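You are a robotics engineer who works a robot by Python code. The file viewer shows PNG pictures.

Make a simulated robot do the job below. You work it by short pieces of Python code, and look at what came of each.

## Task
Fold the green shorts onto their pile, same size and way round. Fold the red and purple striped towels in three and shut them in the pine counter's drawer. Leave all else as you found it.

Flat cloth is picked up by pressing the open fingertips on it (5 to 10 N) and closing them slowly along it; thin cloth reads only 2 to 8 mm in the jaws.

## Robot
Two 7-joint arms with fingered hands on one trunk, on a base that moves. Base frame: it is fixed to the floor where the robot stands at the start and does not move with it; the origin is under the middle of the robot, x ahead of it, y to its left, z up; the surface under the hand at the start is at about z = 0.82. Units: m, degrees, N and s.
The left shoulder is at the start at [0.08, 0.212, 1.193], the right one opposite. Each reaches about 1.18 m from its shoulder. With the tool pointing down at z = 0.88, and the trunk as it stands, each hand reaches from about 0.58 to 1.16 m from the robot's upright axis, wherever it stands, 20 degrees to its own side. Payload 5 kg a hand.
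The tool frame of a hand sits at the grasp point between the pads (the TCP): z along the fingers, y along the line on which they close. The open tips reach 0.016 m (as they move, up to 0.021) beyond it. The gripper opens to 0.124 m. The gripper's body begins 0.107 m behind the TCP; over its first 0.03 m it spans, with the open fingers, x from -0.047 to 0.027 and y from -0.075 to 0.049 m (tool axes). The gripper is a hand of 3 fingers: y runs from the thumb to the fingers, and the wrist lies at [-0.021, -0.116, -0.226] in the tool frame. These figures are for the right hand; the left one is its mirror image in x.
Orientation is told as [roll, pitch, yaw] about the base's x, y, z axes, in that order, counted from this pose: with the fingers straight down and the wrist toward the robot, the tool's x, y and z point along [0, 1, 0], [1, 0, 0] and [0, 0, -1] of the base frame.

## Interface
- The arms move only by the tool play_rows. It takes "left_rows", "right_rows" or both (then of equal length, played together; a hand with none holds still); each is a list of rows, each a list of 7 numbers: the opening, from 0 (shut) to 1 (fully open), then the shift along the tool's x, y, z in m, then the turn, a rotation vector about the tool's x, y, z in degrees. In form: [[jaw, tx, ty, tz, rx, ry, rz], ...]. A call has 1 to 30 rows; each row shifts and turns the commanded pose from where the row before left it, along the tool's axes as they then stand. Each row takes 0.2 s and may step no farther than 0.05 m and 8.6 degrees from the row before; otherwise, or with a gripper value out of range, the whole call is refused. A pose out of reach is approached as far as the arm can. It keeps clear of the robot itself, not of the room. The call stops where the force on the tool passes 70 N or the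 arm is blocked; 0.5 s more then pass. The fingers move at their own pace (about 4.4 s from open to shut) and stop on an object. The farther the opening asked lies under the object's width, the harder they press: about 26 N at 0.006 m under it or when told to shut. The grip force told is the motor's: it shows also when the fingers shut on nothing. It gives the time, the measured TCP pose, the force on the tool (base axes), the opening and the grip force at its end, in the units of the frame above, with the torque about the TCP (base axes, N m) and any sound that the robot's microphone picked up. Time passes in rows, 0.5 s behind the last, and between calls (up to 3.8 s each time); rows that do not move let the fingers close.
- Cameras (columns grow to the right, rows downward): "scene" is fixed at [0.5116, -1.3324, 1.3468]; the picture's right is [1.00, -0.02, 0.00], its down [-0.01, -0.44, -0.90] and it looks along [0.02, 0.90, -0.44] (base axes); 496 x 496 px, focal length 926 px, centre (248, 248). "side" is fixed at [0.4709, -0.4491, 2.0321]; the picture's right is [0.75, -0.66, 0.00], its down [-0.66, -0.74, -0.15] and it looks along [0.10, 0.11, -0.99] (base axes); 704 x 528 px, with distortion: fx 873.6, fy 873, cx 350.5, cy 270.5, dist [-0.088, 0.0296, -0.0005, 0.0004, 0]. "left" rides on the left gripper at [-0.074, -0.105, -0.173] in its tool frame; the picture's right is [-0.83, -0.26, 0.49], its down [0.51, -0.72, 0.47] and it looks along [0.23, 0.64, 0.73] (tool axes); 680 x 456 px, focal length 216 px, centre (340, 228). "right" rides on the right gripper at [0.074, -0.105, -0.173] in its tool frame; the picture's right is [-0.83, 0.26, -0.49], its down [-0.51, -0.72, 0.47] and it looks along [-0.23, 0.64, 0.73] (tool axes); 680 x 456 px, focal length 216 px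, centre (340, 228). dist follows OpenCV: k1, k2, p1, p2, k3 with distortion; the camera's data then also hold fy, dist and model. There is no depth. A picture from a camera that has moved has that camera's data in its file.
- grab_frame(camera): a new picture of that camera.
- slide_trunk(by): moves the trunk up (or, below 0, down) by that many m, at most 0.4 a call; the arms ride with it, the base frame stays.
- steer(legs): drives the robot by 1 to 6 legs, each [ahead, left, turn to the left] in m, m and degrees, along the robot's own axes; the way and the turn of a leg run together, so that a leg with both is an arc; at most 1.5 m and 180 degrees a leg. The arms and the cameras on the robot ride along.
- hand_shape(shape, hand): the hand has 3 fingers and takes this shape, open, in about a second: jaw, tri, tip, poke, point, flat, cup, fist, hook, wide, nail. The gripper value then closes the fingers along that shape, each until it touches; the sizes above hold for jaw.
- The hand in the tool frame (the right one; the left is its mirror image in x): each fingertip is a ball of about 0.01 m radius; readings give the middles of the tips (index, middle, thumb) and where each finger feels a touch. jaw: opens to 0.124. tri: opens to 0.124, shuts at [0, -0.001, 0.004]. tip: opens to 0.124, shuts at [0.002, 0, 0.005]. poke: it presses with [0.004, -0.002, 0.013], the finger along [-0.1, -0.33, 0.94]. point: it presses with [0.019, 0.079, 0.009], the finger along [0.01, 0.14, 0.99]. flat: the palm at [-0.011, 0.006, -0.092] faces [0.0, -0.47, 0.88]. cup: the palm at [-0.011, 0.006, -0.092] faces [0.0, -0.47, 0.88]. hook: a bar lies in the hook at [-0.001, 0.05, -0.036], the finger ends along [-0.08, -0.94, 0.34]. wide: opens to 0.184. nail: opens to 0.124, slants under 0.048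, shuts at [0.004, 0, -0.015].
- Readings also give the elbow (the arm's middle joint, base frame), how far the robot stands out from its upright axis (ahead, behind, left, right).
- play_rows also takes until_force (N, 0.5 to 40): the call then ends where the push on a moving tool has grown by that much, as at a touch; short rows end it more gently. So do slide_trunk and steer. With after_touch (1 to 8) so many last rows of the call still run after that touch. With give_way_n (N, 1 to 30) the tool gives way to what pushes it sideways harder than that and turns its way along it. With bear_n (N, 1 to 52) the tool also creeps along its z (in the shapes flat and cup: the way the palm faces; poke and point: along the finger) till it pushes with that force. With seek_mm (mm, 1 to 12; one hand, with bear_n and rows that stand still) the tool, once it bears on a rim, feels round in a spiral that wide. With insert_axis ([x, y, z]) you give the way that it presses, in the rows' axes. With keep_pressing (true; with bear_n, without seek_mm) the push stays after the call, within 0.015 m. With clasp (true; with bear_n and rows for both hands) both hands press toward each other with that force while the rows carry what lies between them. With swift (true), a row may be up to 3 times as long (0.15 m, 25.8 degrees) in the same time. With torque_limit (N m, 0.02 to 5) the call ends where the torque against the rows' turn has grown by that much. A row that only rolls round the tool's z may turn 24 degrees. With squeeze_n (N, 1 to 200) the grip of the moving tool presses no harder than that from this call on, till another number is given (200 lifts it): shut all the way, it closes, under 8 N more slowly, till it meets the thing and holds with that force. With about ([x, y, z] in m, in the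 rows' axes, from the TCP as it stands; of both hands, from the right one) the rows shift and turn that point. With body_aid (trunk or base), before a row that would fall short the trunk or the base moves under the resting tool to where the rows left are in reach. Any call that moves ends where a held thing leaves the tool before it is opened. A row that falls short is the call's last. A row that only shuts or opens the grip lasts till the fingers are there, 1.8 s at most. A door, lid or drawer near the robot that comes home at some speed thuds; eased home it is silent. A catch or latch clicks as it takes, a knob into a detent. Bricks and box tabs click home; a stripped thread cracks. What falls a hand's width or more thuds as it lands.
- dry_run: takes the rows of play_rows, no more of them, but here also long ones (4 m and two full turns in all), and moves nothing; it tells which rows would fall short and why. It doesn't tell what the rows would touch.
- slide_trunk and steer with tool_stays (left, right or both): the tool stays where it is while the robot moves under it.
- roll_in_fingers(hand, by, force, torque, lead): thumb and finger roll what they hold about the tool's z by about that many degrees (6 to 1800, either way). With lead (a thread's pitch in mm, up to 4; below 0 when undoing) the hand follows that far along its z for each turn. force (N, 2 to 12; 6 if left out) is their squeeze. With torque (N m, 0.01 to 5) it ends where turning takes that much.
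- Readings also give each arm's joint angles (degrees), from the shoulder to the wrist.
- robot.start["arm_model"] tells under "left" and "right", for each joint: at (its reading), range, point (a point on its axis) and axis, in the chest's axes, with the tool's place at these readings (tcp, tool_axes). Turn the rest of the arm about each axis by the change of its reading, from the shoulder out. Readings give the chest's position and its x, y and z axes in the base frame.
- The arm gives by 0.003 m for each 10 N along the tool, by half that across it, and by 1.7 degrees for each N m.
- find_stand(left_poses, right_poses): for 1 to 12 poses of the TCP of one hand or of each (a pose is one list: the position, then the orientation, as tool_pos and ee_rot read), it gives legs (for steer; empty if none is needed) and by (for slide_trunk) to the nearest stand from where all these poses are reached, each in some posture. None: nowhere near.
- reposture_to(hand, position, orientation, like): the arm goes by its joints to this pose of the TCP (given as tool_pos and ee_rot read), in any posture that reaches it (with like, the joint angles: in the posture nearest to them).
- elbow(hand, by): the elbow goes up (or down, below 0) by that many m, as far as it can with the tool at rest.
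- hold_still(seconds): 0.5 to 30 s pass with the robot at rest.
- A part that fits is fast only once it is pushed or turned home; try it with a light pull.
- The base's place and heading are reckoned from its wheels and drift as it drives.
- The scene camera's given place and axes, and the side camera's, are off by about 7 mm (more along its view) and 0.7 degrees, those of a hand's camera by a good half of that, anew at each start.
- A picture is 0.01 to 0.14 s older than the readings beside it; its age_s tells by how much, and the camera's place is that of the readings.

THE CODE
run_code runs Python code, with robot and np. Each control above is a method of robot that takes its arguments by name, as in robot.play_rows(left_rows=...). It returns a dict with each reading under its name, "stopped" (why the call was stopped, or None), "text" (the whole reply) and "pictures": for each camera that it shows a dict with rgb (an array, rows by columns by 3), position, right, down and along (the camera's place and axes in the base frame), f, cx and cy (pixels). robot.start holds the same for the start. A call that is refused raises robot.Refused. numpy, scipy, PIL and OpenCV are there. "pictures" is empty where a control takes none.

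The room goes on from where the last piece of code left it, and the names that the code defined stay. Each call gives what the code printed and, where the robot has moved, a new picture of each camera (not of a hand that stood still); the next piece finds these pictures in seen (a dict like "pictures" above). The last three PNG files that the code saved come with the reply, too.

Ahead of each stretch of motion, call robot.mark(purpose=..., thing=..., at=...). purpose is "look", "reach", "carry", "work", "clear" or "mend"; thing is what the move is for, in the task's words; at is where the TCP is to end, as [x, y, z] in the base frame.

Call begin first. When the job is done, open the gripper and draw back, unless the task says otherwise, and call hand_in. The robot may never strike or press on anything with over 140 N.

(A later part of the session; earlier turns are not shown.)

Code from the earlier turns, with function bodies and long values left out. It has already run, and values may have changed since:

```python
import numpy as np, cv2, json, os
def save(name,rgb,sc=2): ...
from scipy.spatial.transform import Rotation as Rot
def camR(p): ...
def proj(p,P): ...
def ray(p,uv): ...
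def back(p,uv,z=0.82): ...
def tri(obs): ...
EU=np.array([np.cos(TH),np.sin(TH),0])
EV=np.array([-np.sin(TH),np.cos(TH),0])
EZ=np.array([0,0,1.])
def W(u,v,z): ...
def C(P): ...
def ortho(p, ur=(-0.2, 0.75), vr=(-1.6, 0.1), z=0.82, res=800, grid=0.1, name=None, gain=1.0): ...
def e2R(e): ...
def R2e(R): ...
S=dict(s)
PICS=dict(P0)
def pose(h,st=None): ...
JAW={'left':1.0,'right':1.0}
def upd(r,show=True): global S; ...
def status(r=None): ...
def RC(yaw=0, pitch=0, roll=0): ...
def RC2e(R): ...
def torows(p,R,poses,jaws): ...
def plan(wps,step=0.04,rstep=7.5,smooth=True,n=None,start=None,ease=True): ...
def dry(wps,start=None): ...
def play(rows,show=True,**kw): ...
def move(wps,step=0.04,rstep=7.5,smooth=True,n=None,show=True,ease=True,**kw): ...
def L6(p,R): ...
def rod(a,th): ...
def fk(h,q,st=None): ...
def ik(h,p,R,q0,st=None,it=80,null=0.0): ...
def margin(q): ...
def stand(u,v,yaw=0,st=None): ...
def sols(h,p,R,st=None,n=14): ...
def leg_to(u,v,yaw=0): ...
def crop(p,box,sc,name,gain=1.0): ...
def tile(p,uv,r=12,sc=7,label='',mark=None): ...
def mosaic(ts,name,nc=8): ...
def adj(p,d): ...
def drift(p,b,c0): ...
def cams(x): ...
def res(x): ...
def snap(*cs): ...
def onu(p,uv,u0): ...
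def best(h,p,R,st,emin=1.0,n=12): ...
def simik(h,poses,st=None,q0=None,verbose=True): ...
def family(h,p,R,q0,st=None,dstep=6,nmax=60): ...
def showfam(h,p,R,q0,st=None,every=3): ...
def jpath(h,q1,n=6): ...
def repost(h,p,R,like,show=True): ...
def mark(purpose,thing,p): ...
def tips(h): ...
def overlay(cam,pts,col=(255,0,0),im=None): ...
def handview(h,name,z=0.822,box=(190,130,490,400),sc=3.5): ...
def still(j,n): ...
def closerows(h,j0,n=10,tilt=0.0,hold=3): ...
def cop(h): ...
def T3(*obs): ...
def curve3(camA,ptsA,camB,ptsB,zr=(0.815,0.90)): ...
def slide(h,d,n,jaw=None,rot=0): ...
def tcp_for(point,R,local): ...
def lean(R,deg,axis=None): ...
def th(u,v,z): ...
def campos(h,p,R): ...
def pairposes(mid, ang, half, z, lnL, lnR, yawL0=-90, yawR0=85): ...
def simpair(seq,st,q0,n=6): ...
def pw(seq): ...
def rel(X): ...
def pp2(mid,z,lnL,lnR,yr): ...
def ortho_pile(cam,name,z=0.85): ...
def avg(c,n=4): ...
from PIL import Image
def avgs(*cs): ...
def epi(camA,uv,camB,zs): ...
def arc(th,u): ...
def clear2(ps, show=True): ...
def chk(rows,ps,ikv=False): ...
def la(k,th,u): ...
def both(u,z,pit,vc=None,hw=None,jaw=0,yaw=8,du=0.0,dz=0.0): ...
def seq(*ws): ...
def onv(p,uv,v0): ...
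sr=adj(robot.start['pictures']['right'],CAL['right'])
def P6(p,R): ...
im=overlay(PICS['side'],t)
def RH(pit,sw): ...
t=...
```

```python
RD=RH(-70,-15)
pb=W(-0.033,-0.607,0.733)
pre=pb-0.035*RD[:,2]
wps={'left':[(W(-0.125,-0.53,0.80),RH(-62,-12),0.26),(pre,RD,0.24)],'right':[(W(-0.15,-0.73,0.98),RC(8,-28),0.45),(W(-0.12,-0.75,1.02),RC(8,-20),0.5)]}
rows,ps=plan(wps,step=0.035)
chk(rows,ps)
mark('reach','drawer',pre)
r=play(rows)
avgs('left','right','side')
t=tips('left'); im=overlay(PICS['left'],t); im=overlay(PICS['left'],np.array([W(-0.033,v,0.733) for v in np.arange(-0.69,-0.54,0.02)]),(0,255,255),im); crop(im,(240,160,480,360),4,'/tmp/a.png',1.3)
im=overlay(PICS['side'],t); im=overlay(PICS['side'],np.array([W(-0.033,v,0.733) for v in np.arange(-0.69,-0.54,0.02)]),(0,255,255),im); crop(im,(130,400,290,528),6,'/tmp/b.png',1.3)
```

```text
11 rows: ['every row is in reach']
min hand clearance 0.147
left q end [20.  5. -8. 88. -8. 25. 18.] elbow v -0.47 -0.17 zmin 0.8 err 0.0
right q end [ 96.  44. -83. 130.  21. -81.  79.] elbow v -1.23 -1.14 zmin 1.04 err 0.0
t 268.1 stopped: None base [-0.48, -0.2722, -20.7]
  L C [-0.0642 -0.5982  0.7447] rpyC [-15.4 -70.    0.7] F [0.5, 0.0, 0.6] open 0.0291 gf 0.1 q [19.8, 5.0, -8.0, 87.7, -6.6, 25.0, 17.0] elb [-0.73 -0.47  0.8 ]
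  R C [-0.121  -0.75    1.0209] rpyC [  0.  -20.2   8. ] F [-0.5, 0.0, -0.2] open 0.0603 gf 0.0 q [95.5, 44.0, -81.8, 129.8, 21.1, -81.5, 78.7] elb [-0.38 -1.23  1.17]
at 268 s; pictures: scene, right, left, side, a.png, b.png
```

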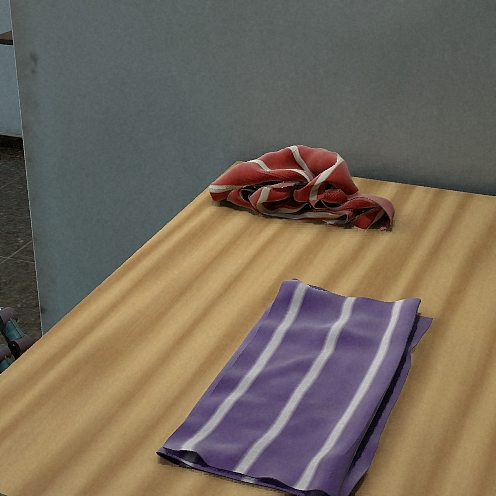

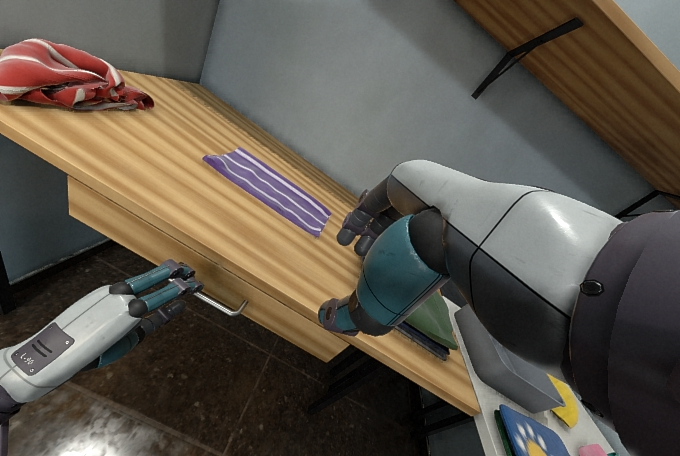

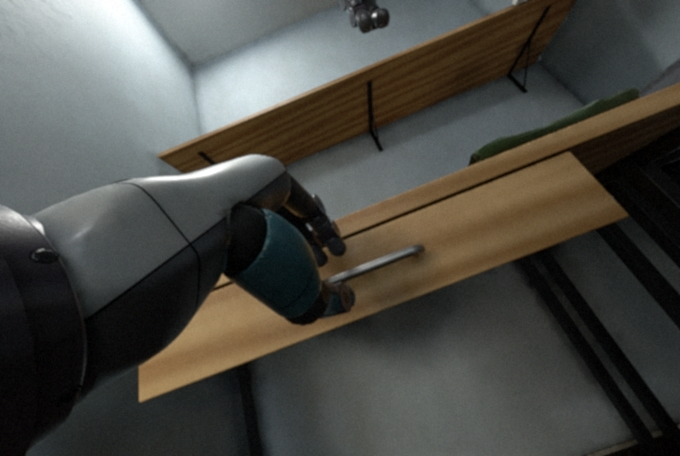

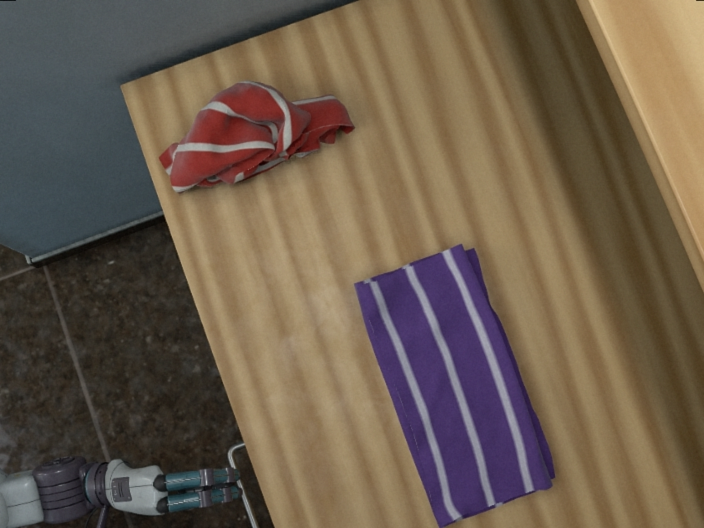

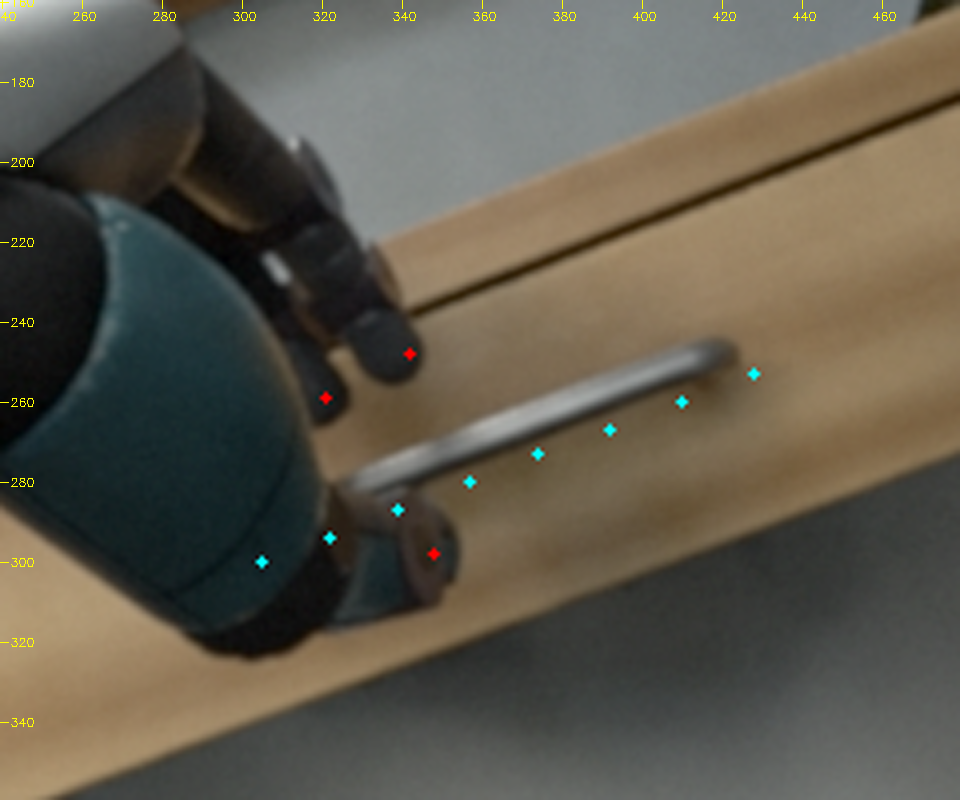

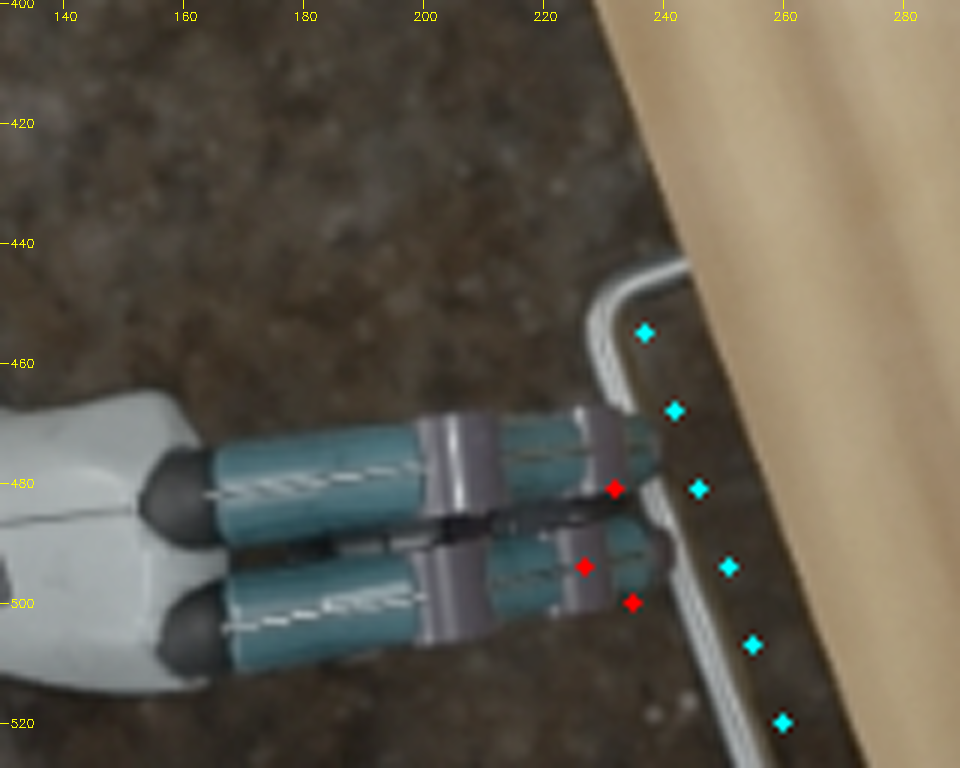

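```python
pb=W(-0.046,-0.610,0.737)+0.005*RD[:,2]
mark('reach','drawer',pb)
r=move({'left':[(pb,RD,0.24)]},step=0.008,until_force=6)
if not r['stopped']:
    r=play({'left':[[j,0,0,0,0,0,0] for j in (0.15,0.07,0,0,0)]},give_way_n=4)
print(S['left_fingertips'])
avgs('left','side')
crop(PICS['left'],(240,160,480,360),4,'/tmp/a.png',1.5); crop(PICS['side'],(150,400,310,528),6,'/tmp/b.png',1.3)
```

```text
t 269.6 stopped: None base [-0.48, -0.2722, -20.7]
  L C [-0.0417 -0.6106  0.7356] rpyC [-15.  -70.1  -0.1] F [0.3, 0.1, 0.5] open 0.0291 gf 0.0 q [22.9, 4.0, -8.6, 83.3, -6.9, 26.4, 16.4] elb [-0.71 -0.48  0.8 ]
  R C [-0.1211 -0.7498  1.0206] rpyC [  0.  -20.2   8. ] F [-0.4, 0.3, -0.4] open 0.0603 gf 0.1 q [95.4, 44.0, -81.8, 129.8, 20.9, -81.6, 78.8] elb [-0.38 -1.23  1.16]
t 271.9 stopped: None base [-0.48, -0.2722, -20.7]
  L C [-0.0391 -0.6104  0.7328] rpyC [-15.2 -69.9   0.3] F [5.2, -0.7, 0.2] open 0.0045 gf 26.3 q [23.1, 3.9, -8.5, 82.8, -6.8, 26.5, 16.4] elb [-0.71 -0.48  0.8 ]
  R C [-0.1203 -0.7494  1.02  ] rpyC [  0.  -20.2   8. ] F [-0.4, -0.2, -0.1] open 0.0603 gf 0.2 q [95.4, 44.0, -81.8, 129.7, 20.9, -81.5, 78.8] elb [-0.38 -1.23  1.16]
[[-0.0082, 0.0102, 0.0044], [0.0153, 0.0055, 0.0015], [-0.0014, -0.0072, 0.001]]
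at 272 s; pictures: scene, left, side, a.png, b.png
```

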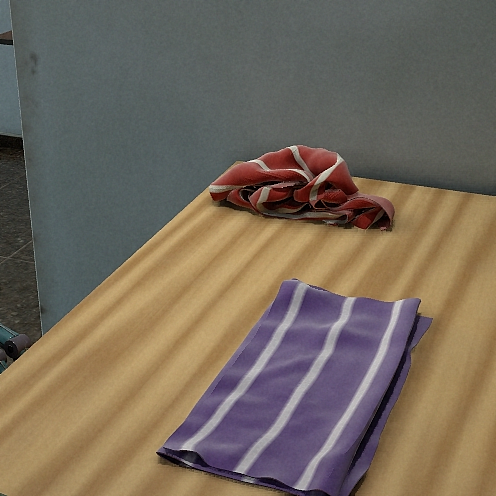

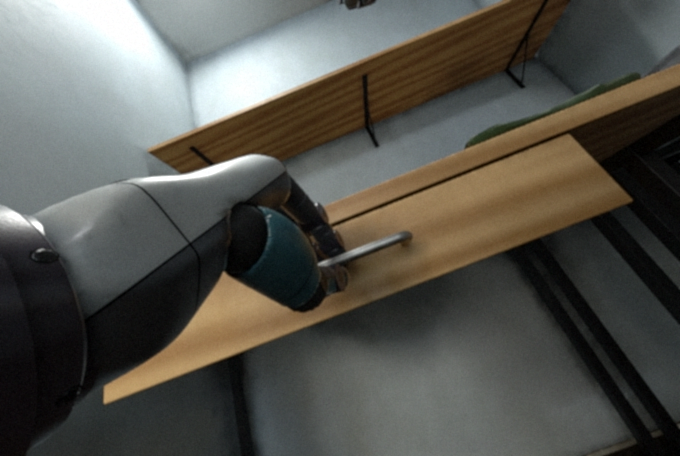

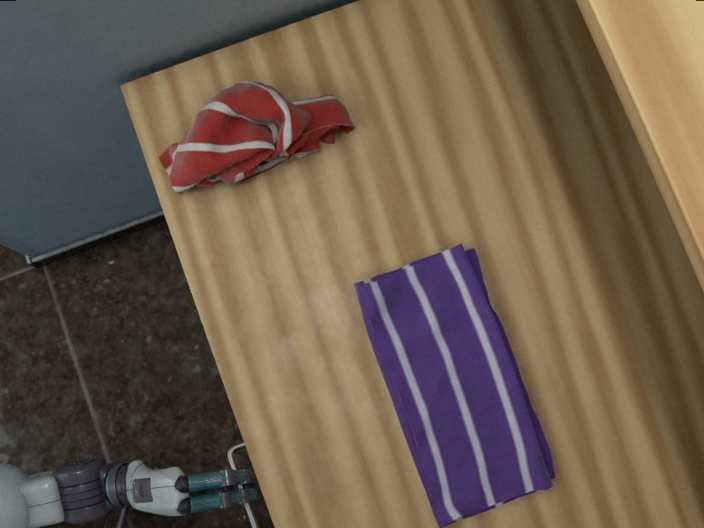

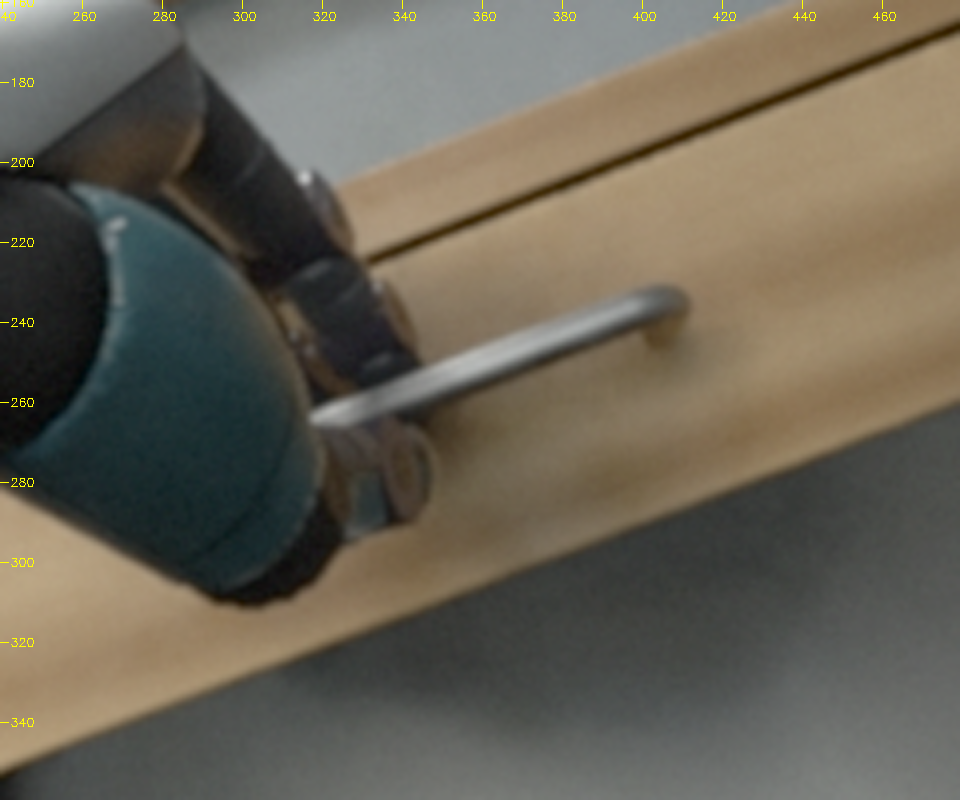

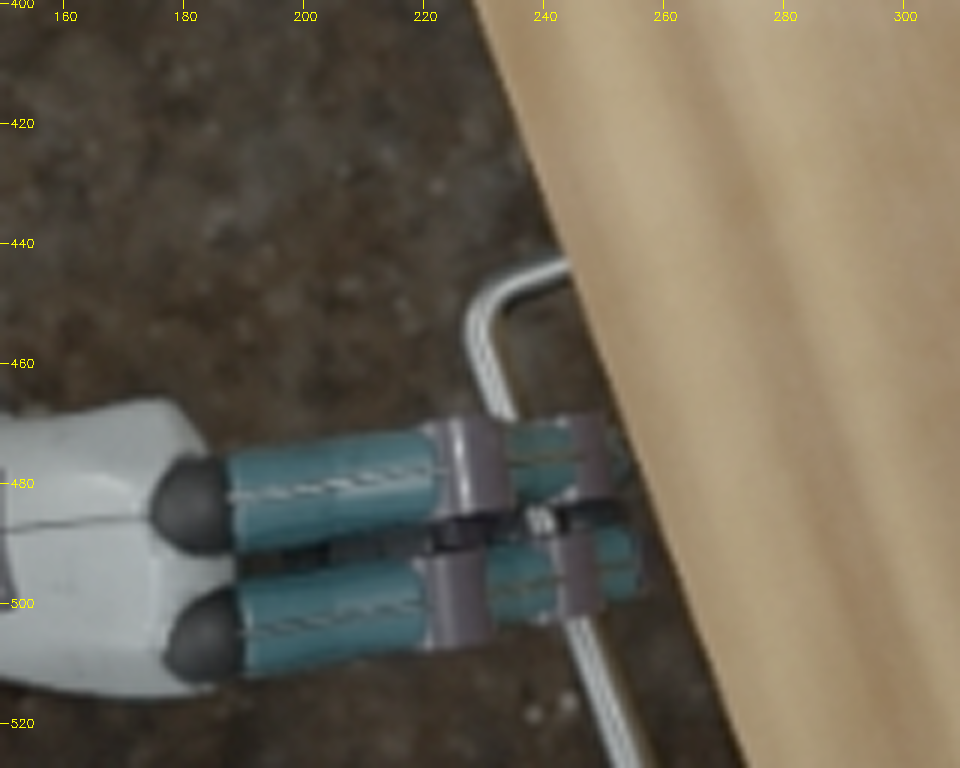

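```python
p0,R0_=pose('left')
def pull(h,steps,jaw=0):
    p,R=pose(h); d=R.T@(-EU)
    return [[float(jaw)]+[float(x) for x in d*s]+[0,0,0] for s in steps]
mark('work','drawer',p0-0.24*EU)
r=play({'left':pull('left',[0.004,0.008,0.012,0.016]+[0.02]*9+[0.012,0.008])},give_way_n=6)
print([l for l in r['text'].split('\n') if 'sound' in l or 'hear' in l or 'click' in l or 'thud' in l or 'mean' in l or 'peak' in l])
avgs('left','right','side')
```

```text
t 275.3 stopped: None base [-0.48, -0.2722, -20.7]
  L C [-0.2807 -0.6098  0.7335] rpyC [-14.8 -69.8  -0.1] F [1.4, -3.7, -2.9] open 0.0002 gf 26.1 q [-5.0, 5.0, -7.6, 105.2, -6.6, 31.7, 12.8] elb [-0.94 -0.47  0.84]
  R C [-0.1206 -0.7499  1.02  ] rpyC [  0.  -20.2   8. ] F [-0.8, 0.0, -0.2] open 0.0603 gf 0.1 q [95.4, 44.0, -81.8, 129.7, 20.9, -81.5, 78.8] elb [-0.38 -1.23  1.16]
[]
at 275 s; pictures: scene, left, side
```

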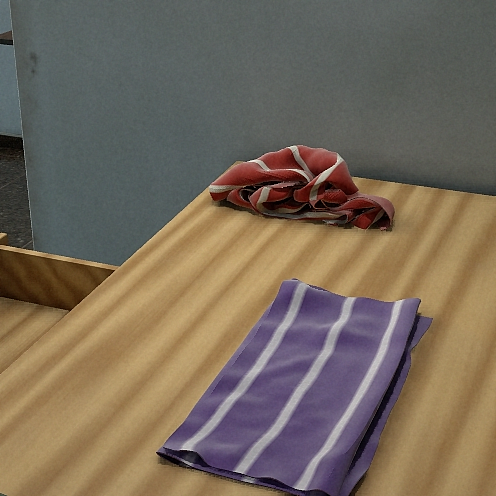

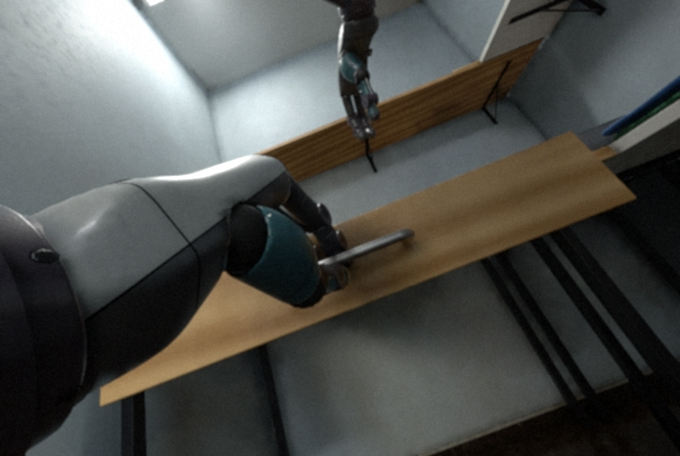

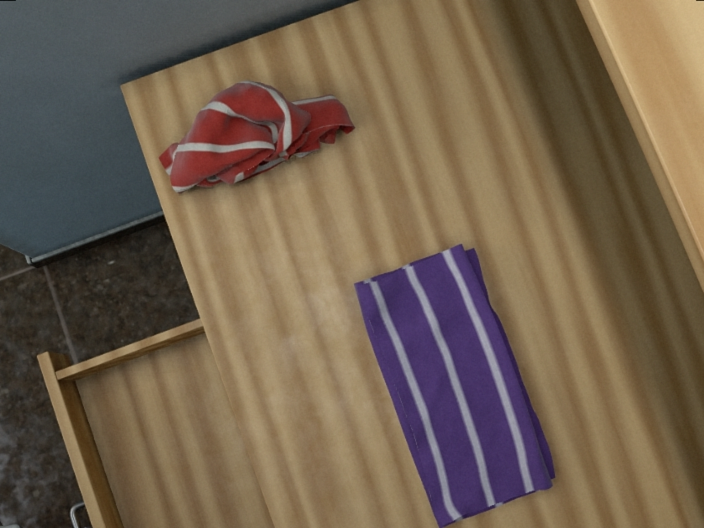

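```python
rows={'left':pull('left',[0.0095]*18)}
print(robot.dry_run(left_rows=rows['left'])['text'][:100])
mark('work','drawer',pose('left')[0]-0.17*EU)
r=play(rows,give_way_n=6,until_force=12)
print([l for l in r['text'].split('\n') if 'sound' in l or 'hear' in l or 'click' in l or 'thud' in l])
avgs('left','right','side','scene')
crop(PICS['right'],(0,60,460,456),2,'/tmp/a.png',1.5)
```

```text
every row is in reach
left fingertips at the last pose, as now bent (base frame): [[-0.12, -0.305, 0
t 282.6 stopped: None base [-0.48, -0.2722, -20.7]
  L C [-0.4515 -0.6094  0.7333] rpyC [-14.9 -70.   -0.2] F [1.8, -5.0, -1.9] open 0.0 gf 26.1 q [-23.6, 5.5, -7.4, 111.0, -6.4, 44.3, 9.5] elb [-1.06 -0.47  0.93]
  R C [-0.1207 -0.7499  1.0203] rpyC [  0.  -20.2   8. ] F [-0.6, 0.0, -0.1] open 0.0603 gf 0.1 q [95.4, 44.0, -81.8, 129.7, 20.9, -81.5, 78.8] elb [-0.38 -1.23  1.16]
[]
at 283 s; pictures: scene, left, side, a.png
```

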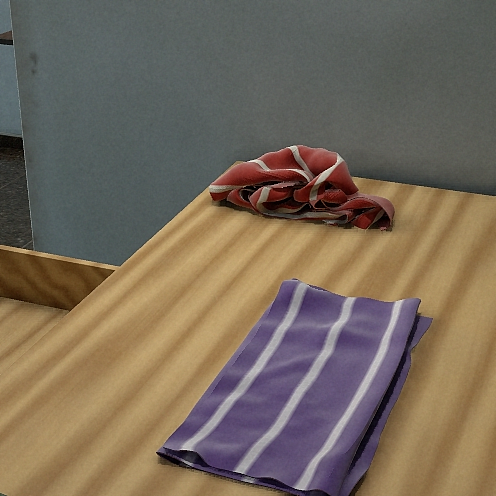

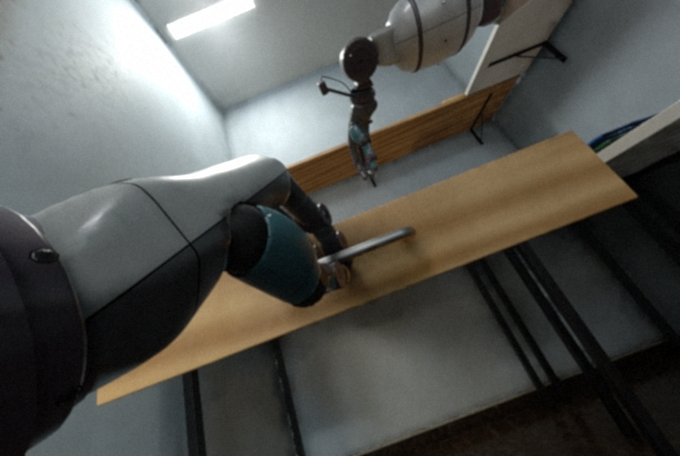

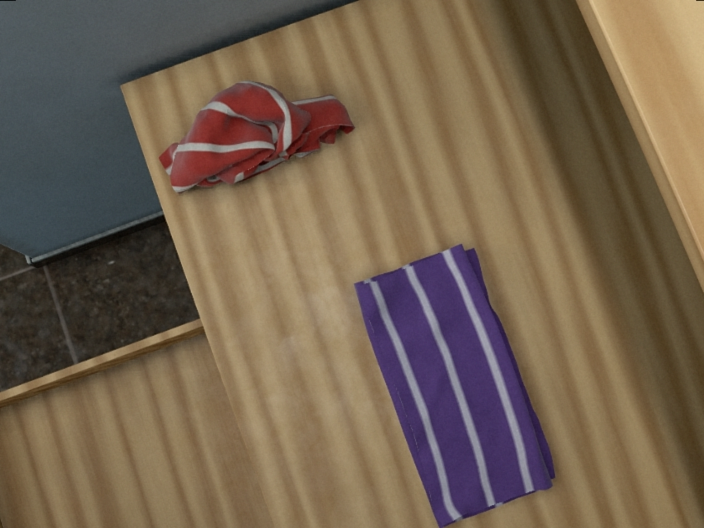

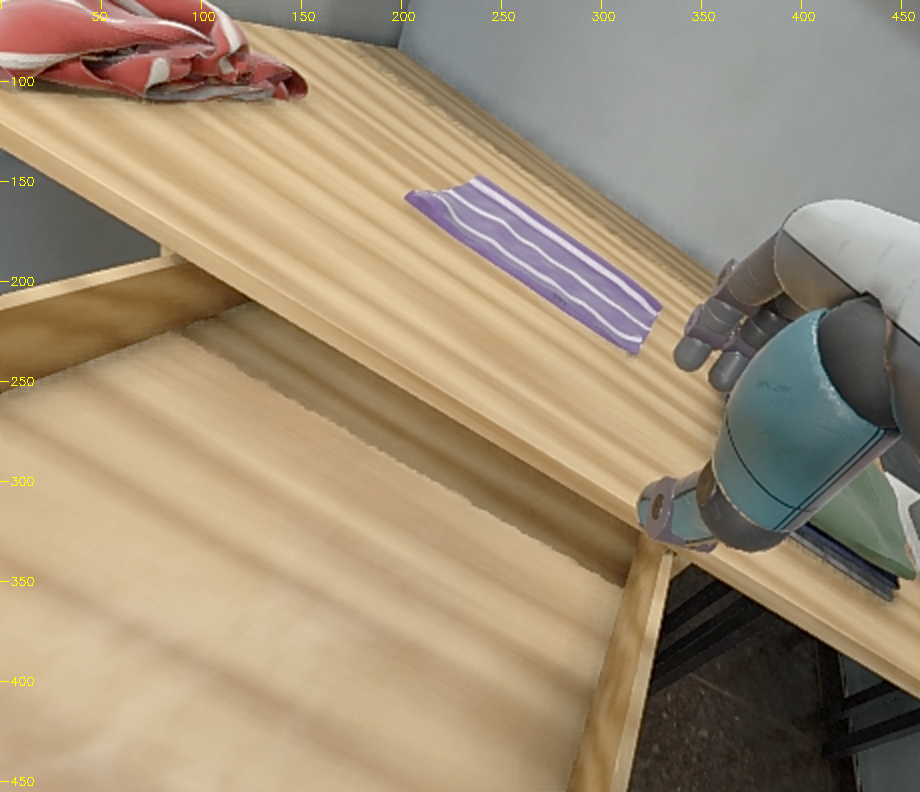

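```python
Pr=PICS['right']
print('floor/wall left',T3(('scene',(68,310)),('side',(200,335))))
for z in (0.70,0.71):
    print(z,[C(back(Pr,uv,z)).round(3) for uv in [(0,256),(88,224),(125,210),(312,352),(283,455)]], [C(back(PICS['side'],uv,z)).round(3) for uv in [(200,335),(0,412)]],[C(back(PICS['scene'],uv,z)).round(3) for uv in [(68,310),(0,297)]])
for z in (0.76,0.77):
    print(z,[C(back(Pr,uv,z)).round(3) for uv in [(0,214),(93,190),(331,338),(308,455)]], [C(back(PICS['side'],uv,z)).round(3) for uv in [(202,328),(0,402)]],[C(back(PICS['scene'],uv,z)).round(3) for uv in [(112,270),(0,251)]])
rows={'left':pull('left',[0.0095]*9)}
print(robot.dry_run(left_rows=rows['left'])['text'][:200])
print(S['stands out'] if 'stands out' in S else [k for k in S])
```

```text
floor/wall left (array([-0.0575, -0.3846,  0.7402]), array([0.038, 0.038]))
0.7 [array([-0.124, -0.363,  0.7  ]), array([-0.017, -0.362,  0.7  ]), array([ 0.05 , -0.359,  0.7  ]), array([-0.003, -0.867,  0.7  ]), array([-0.169, -0.873,  0.7  ])] [array([-0.03, -0.36,  0.7 ]), array([-0.36 , -0.364,  0.7  ])] [array([-0.131, -0.34 ,  0.7  ]), array([-0.245, -0.34 ,  0.7  ])]
0.71 [array([-0.128, -0.371,  0.71 ]), array([-0.023, -0.369,  0.71 ]), array([ 0.043, -0.367,  0.71 ]), array([-0.01 , -0.863,  0.71 ]), array([-0.171, -0.869,  0.71 ])] [array([-0.029, -0.361,  0.71 ]), array([-0.356, -0.365,  0.71 ])] [array([-0.121, -0.355,  0.71 ]), array([-0.233, -0.355,  0.71 ])]
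0.76 [array([-0.106, -0.345,  0.76 ]), array([ 0.005, -0.342,  0.76 ]), array([ 0.007, -0.877,  0.76 ]), array([-0.173, -0.886,  0.76 ])] [array([-0.016, -0.359,  0.76 ]), array([-0.333, -0.358,  0.76 ])] [array([-0.072, -0.309,  0.76 ]), array([-0.256, -0.311,  0.76 ])]
0.77 [array([-0.11 , -0.354,  0.77 ]), array([-0.003, -0.352,  0.77 ]), array([-0.001, -0.872,  0.77 ]), array([-0.176, -0.881,  0.77 ])] [array([-0.014, -0.361,  0.77 ]), array([-0.329, -0.359,  0.77 ])] [array([-0.062, -0.327,  0.77 ]), array([-0.243, -0.328,  0.77 ])]
every row is in reach
left fingertips at the last pose, as now bent (base frame): [[-0.199, -0.274, 0.74], [-0.189, -0.251, 0.734], [-0.199, -0.263, 0.729]]
[0.75, 0.35, 0.32, 0.6]
at 283 s; pictures: scene, side
```

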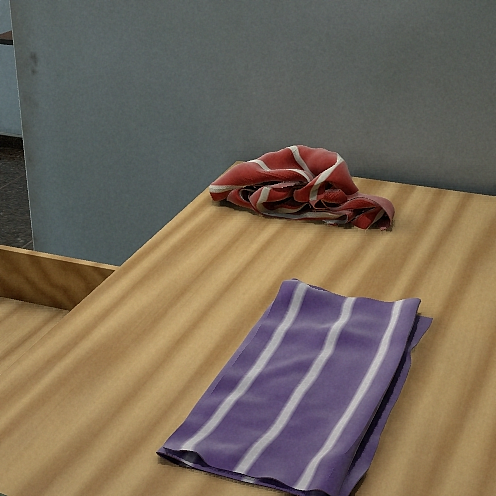

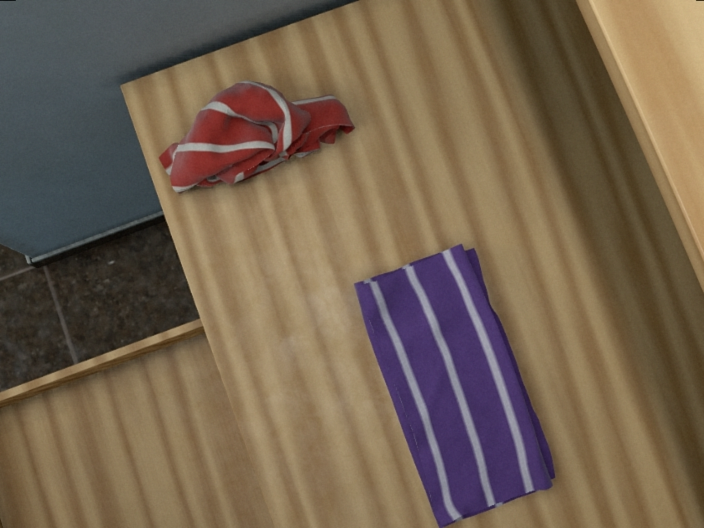

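```python
rows={'left':pull('left',[0.009]*9)}
mark('work','drawer',pose('left')[0]-0.08*EU)
r=play(rows,give_way_n=6,until_force=8)
print([l for l in r['text'].split('\n') if 'sound' in l or 'hear' in l or 'click' in l or 'thud' in l])
avgs('left','right','side','scene')
crop(PICS['right'],(0,60,460,456),2,'/tmp/a.png',1.5)
```

```text
t 283.6 stopped: stopped in row 2 (left hand): the force on the tool changed by as much as was asked; the commanded pose now lies on the row's line, as far along as the tool got base [-0.4801, -0.2721, -20.7]
  L C [-0.4517 -0.6095  0.7329] rpyC [-15.2 -70.1   0.3] F [5.6, -3.8, 0.0] open 0.0 gf 26.1 q [-23.6, 5.3, -7.4, 110.8, -6.3, 44.6, 9.3] elb [-1.06 -0.47  0.93]
  R C [-0.1209 -0.7496  1.0203] rpyC [  0.  -20.2   8. ] F [-0.2, -0.5, -0.3] open 0.0603 gf 0.0 q [95.4, 44.0, -81.8, 129.7, 20.9, -81.5, 78.8] elb [-0.38 -1.23  1.16]
[]
at 284 s; pictures: scene, side, a.png
```

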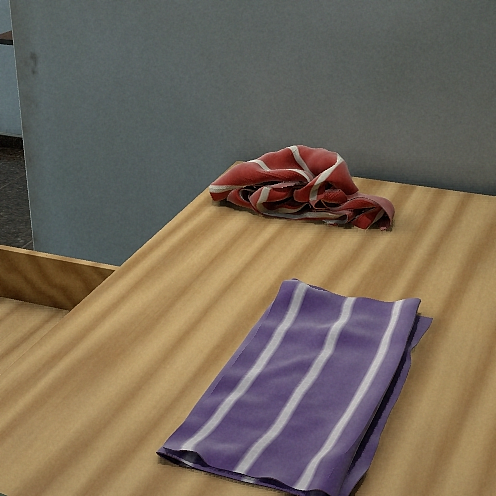

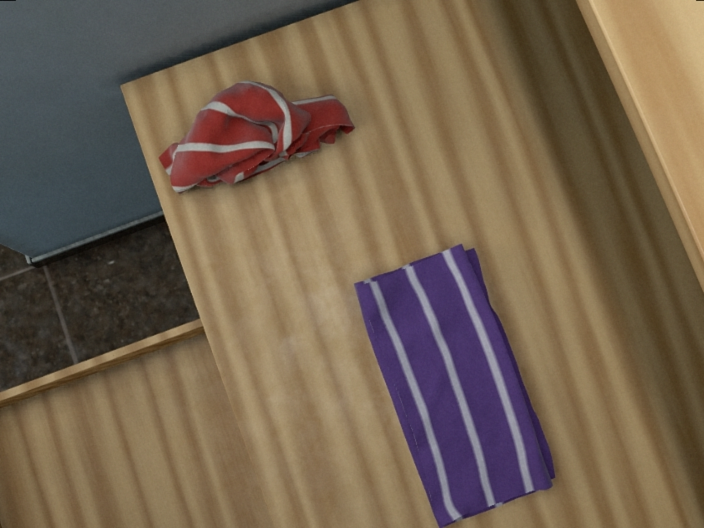

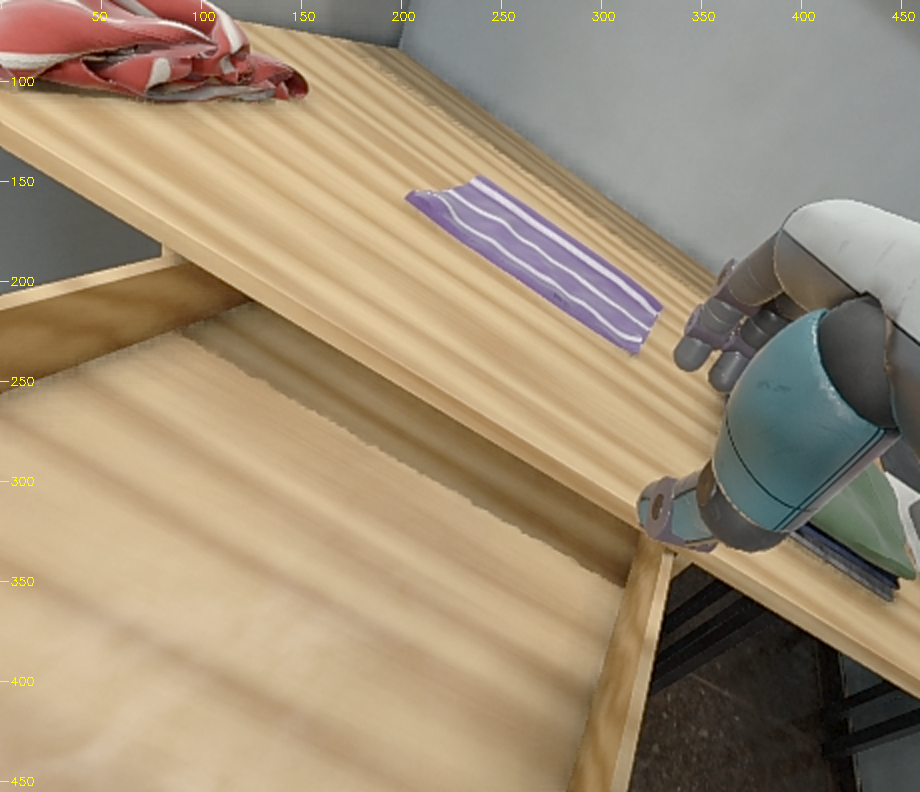

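```python
rows={'left':pull('left',[0.009]*9)}
r=play(rows,give_way_n=6,until_force=9)
print([l for l in r['text'].split('\n') if 'sound' in l or 'hear' in l or 'click' in l or 'thud' in l])
avgs('left','right','side','scene')
crop(PICS['right'],(0,60,460,456),2,'/tmp/a.png',1.5)
```

```text
t 284.5 stopped: stopped in row 2 (left hand): the force on the tool changed by as much as was asked; the commanded pose now lies on the row's line, as far along as the tool got base [-0.4801, -0.2721, -20.7]
  L C [-0.4508 -0.6095  0.7323] rpyC [-15.3 -70.1   0.6] F [6.4, -3.3, 0.4] open 0.0 gf 25.8 q [-23.5, 5.2, -7.4, 110.7, -6.2, 44.6, 9.2] elb [-1.06 -0.47  0.93]
  R C [-0.121  -0.7496  1.0203] rpyC [  0.  -20.2   8. ] F [-0.8, -0.4, -0.1] open 0.0603 gf 0.1 q [95.4, 44.0, -81.8, 129.7, 20.9, -81.5, 78.8] elb [-0.38 -1.23  1.16]
[]
at 284 s; pictures: scene, side, a.png
```

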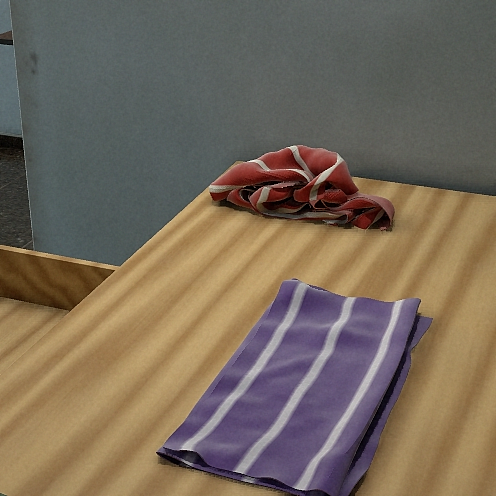

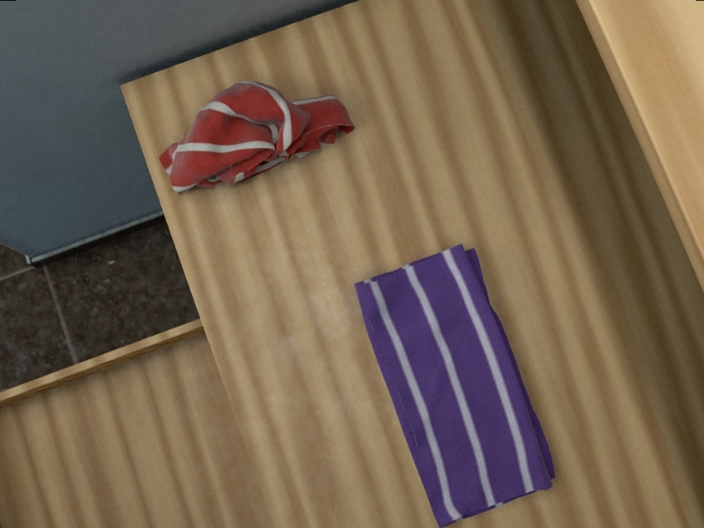

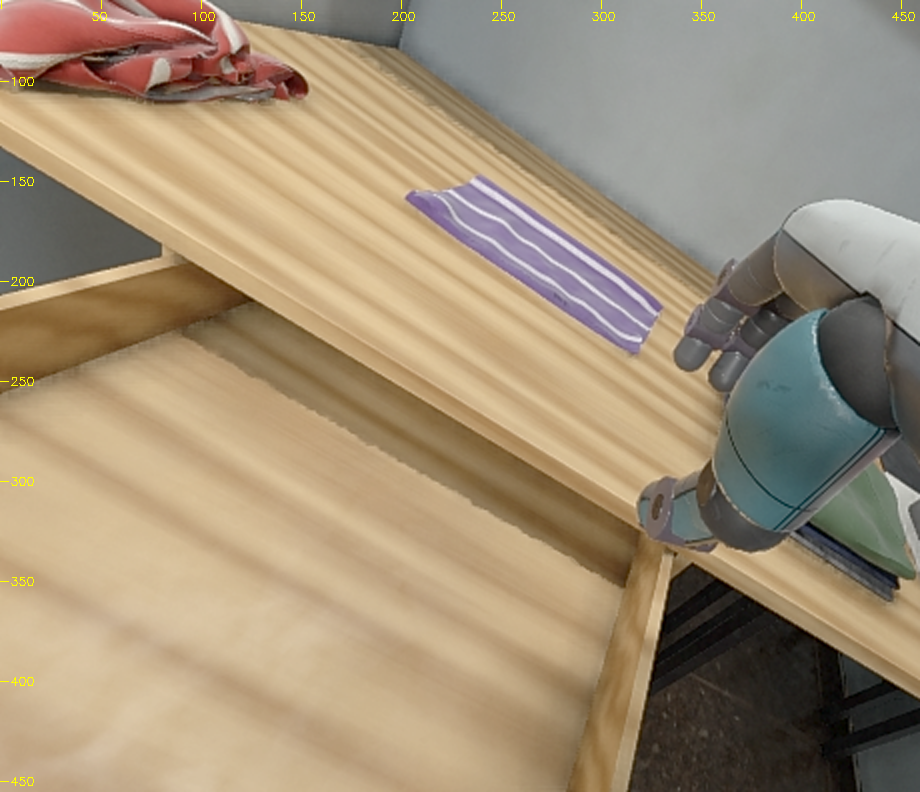

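```python
avgs('side','scene')
crop(PICS['side'],(150,65,370,205),4.5,'/tmp/a.png',1.3)
crop(PICS['scene'],(200,135,400,240),5,'/tmp/b.png',1.5)
crop(sr,(0,0,220,125),4.5,'/tmp/c.png',1.3)
```

```text
at 284 s; pictures: a.png, b.png, c.png
```

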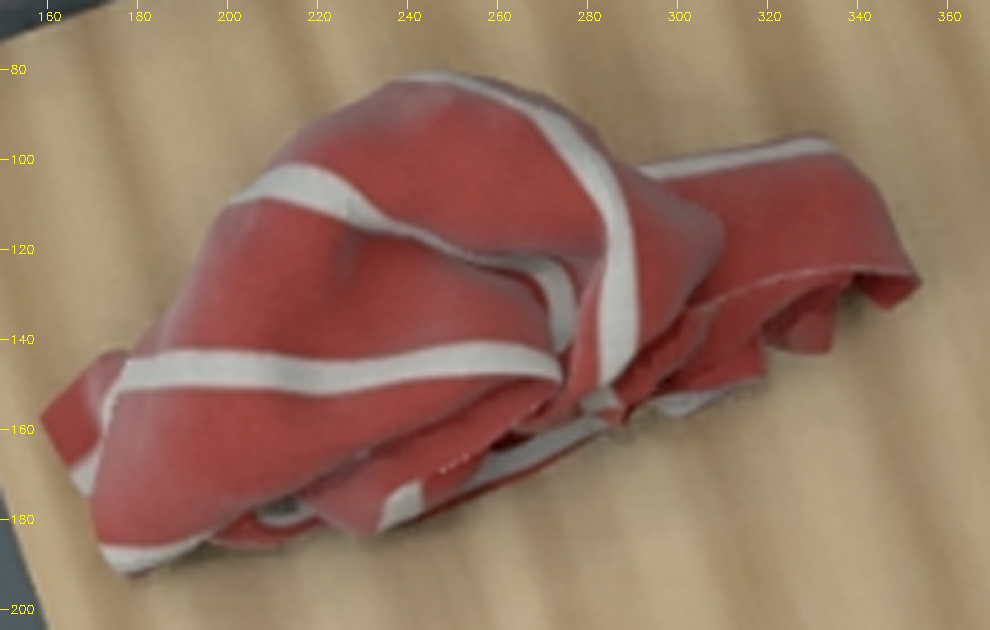

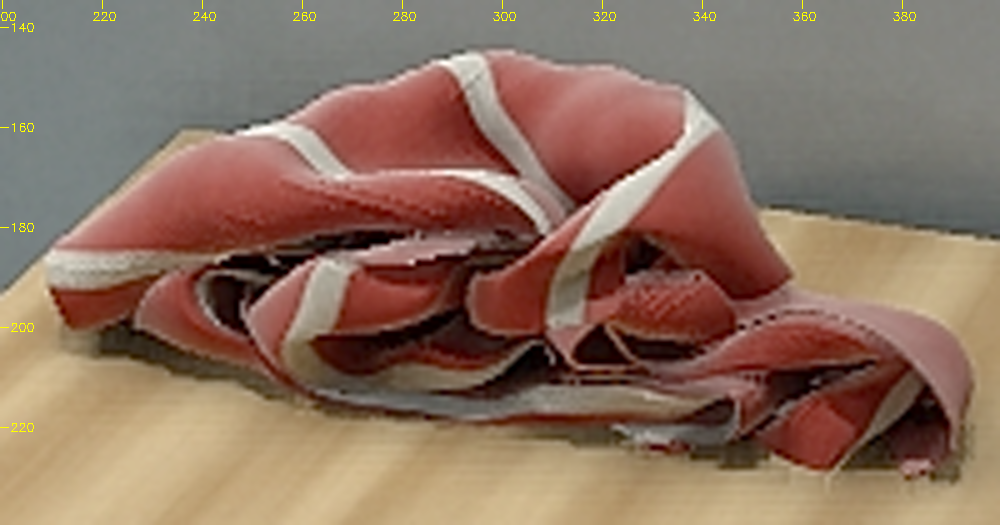

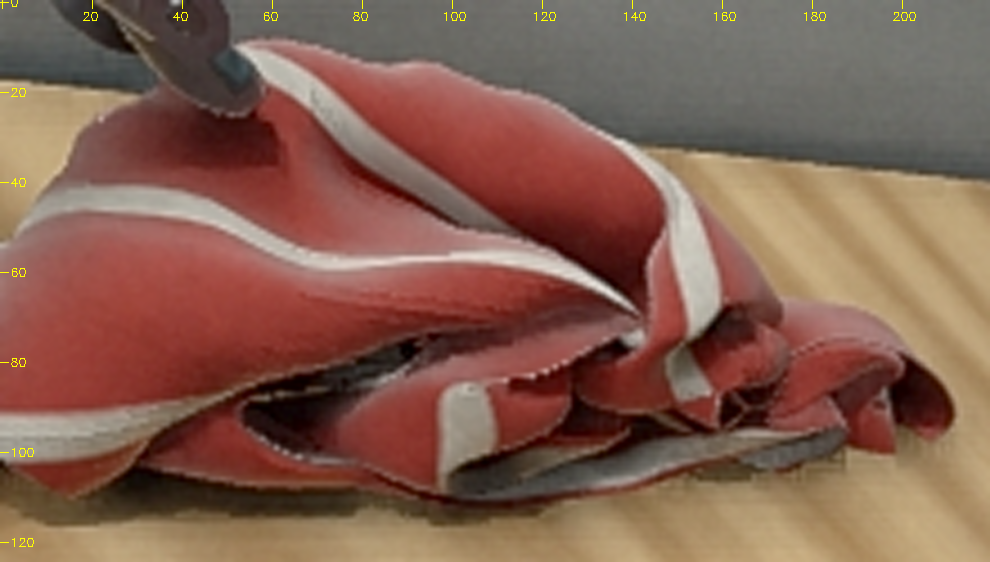

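```python
p,R=pose('left')
J0=dict(JAW); JAW['left']=0.26
wps={'left':[(p-0.035*R[:,2]+0.004*EZ,R,0.28),(W(-0.475,-0.56,0.86),RC(-8,-52),0.4),(W(-0.15,-0.48,0.95),RC(-6,-25),0.5),(W(0.20,-0.455,0.92),RC(-5,-3),0.5),(W(0.266,-0.453,0.872),RC(-5,0),0.5)],
     'right':[(pose('right')[0],pose('right')[1],0.5),(W(-0.09,-0.75,1.02),RC(8,-19),0.5),(W(0.05,-0.72,0.99),RC(7,-12),0.5),(W(0.23,-0.682,0.92),RC(5,-2),0.5),(W(0.270,-0.679,0.875),RC(5,0),0.5)]}
rows,ps=plan(wps,step=0.042)
JAW.update(J0)
rows={'left':[[0.13,0,0,0,0,0,0],[0.26,0,0,0,0,0,0],[0.26,0,0,0,0,0,0]]+rows['left'],'right':still(0.5,3)+rows['right']}
chk(rows,ps)
print(np.array([C(x[0]) for x in ps['left'][:8]]).round(3))
o=simik('left',ps['left']); 
```

```text
27 rows: ['left hand would fall short: row 8, 9, 10, 11, 12, 13, 14, 15, 16, 17, 18, 19, 20, 21, 22, 23, 24, 25 (row 8: joint 4 at its end (1 is at the shoulder); short by 0.006 m and 1.0 degrees; another posture of the arm reaches the last pose; with body_aid the robot looks for a place from which the rows are in reach)', 'right hand would fall short: row 27 (row 27: the arm is stretched; short by 0.009 m and 0.0 degrees; the last pose is in reach with the trunk moved by -0.05 m; with body_aid the robot looks for a place from which the rows are in reach)']
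min hand clearance 0.047
left q end [ 90.   9. -18.  28.  24. -56.  -6.] elbow v -0.47 -0.31 zmin 0.84 err 0.1034
right q end [102.  -5. -90.  16.  71. -45.  25.] elbow v -1.23 -0.85 zmin 1.16 err 0.014
[[-0.475 -0.605  0.741]
 [-0.485 -0.59   0.768]
 [-0.484 -0.573  0.814]
 [-0.478 -0.562  0.853]
 [-0.465 -0.557  0.872]
 [-0.441 -0.549  0.889]
 [-0.408 -0.54   0.904]
 [-0.368 -0.53   0.918]]
    l [-27.   6.  -7. 112.  -6.  46.   9.] 0.0 [-1.08 -0.47  0.94]
    l [-38.   8.  -3. 144.  -7.   4.   8.] 0.012 [-1.14 -0.45  1.02]
    l [ -8.  18.  -0. 144.   3. -44.  14.] 0.0859 [-0.95 -0.36  0.87]
    l [ 28.  25.  -4. 133.  16. -71.  15.] 0.0 [-0.67 -0.31  0.84]
    l [ 51.  23. -10. 106.  21. -76.  11.] 0.0 [-0.51 -0.32  0.9 ]
    l [ 73.  16. -16.  68.  23. -72.   3.] 0.0 [-0.37 -0.38  1.  ]
    l [ 90.   9. -18.  28.  24. -56.  -6.] 0.0 [-0.29 -0.44  1.11]
at 284 s; pictures: scene, side
```

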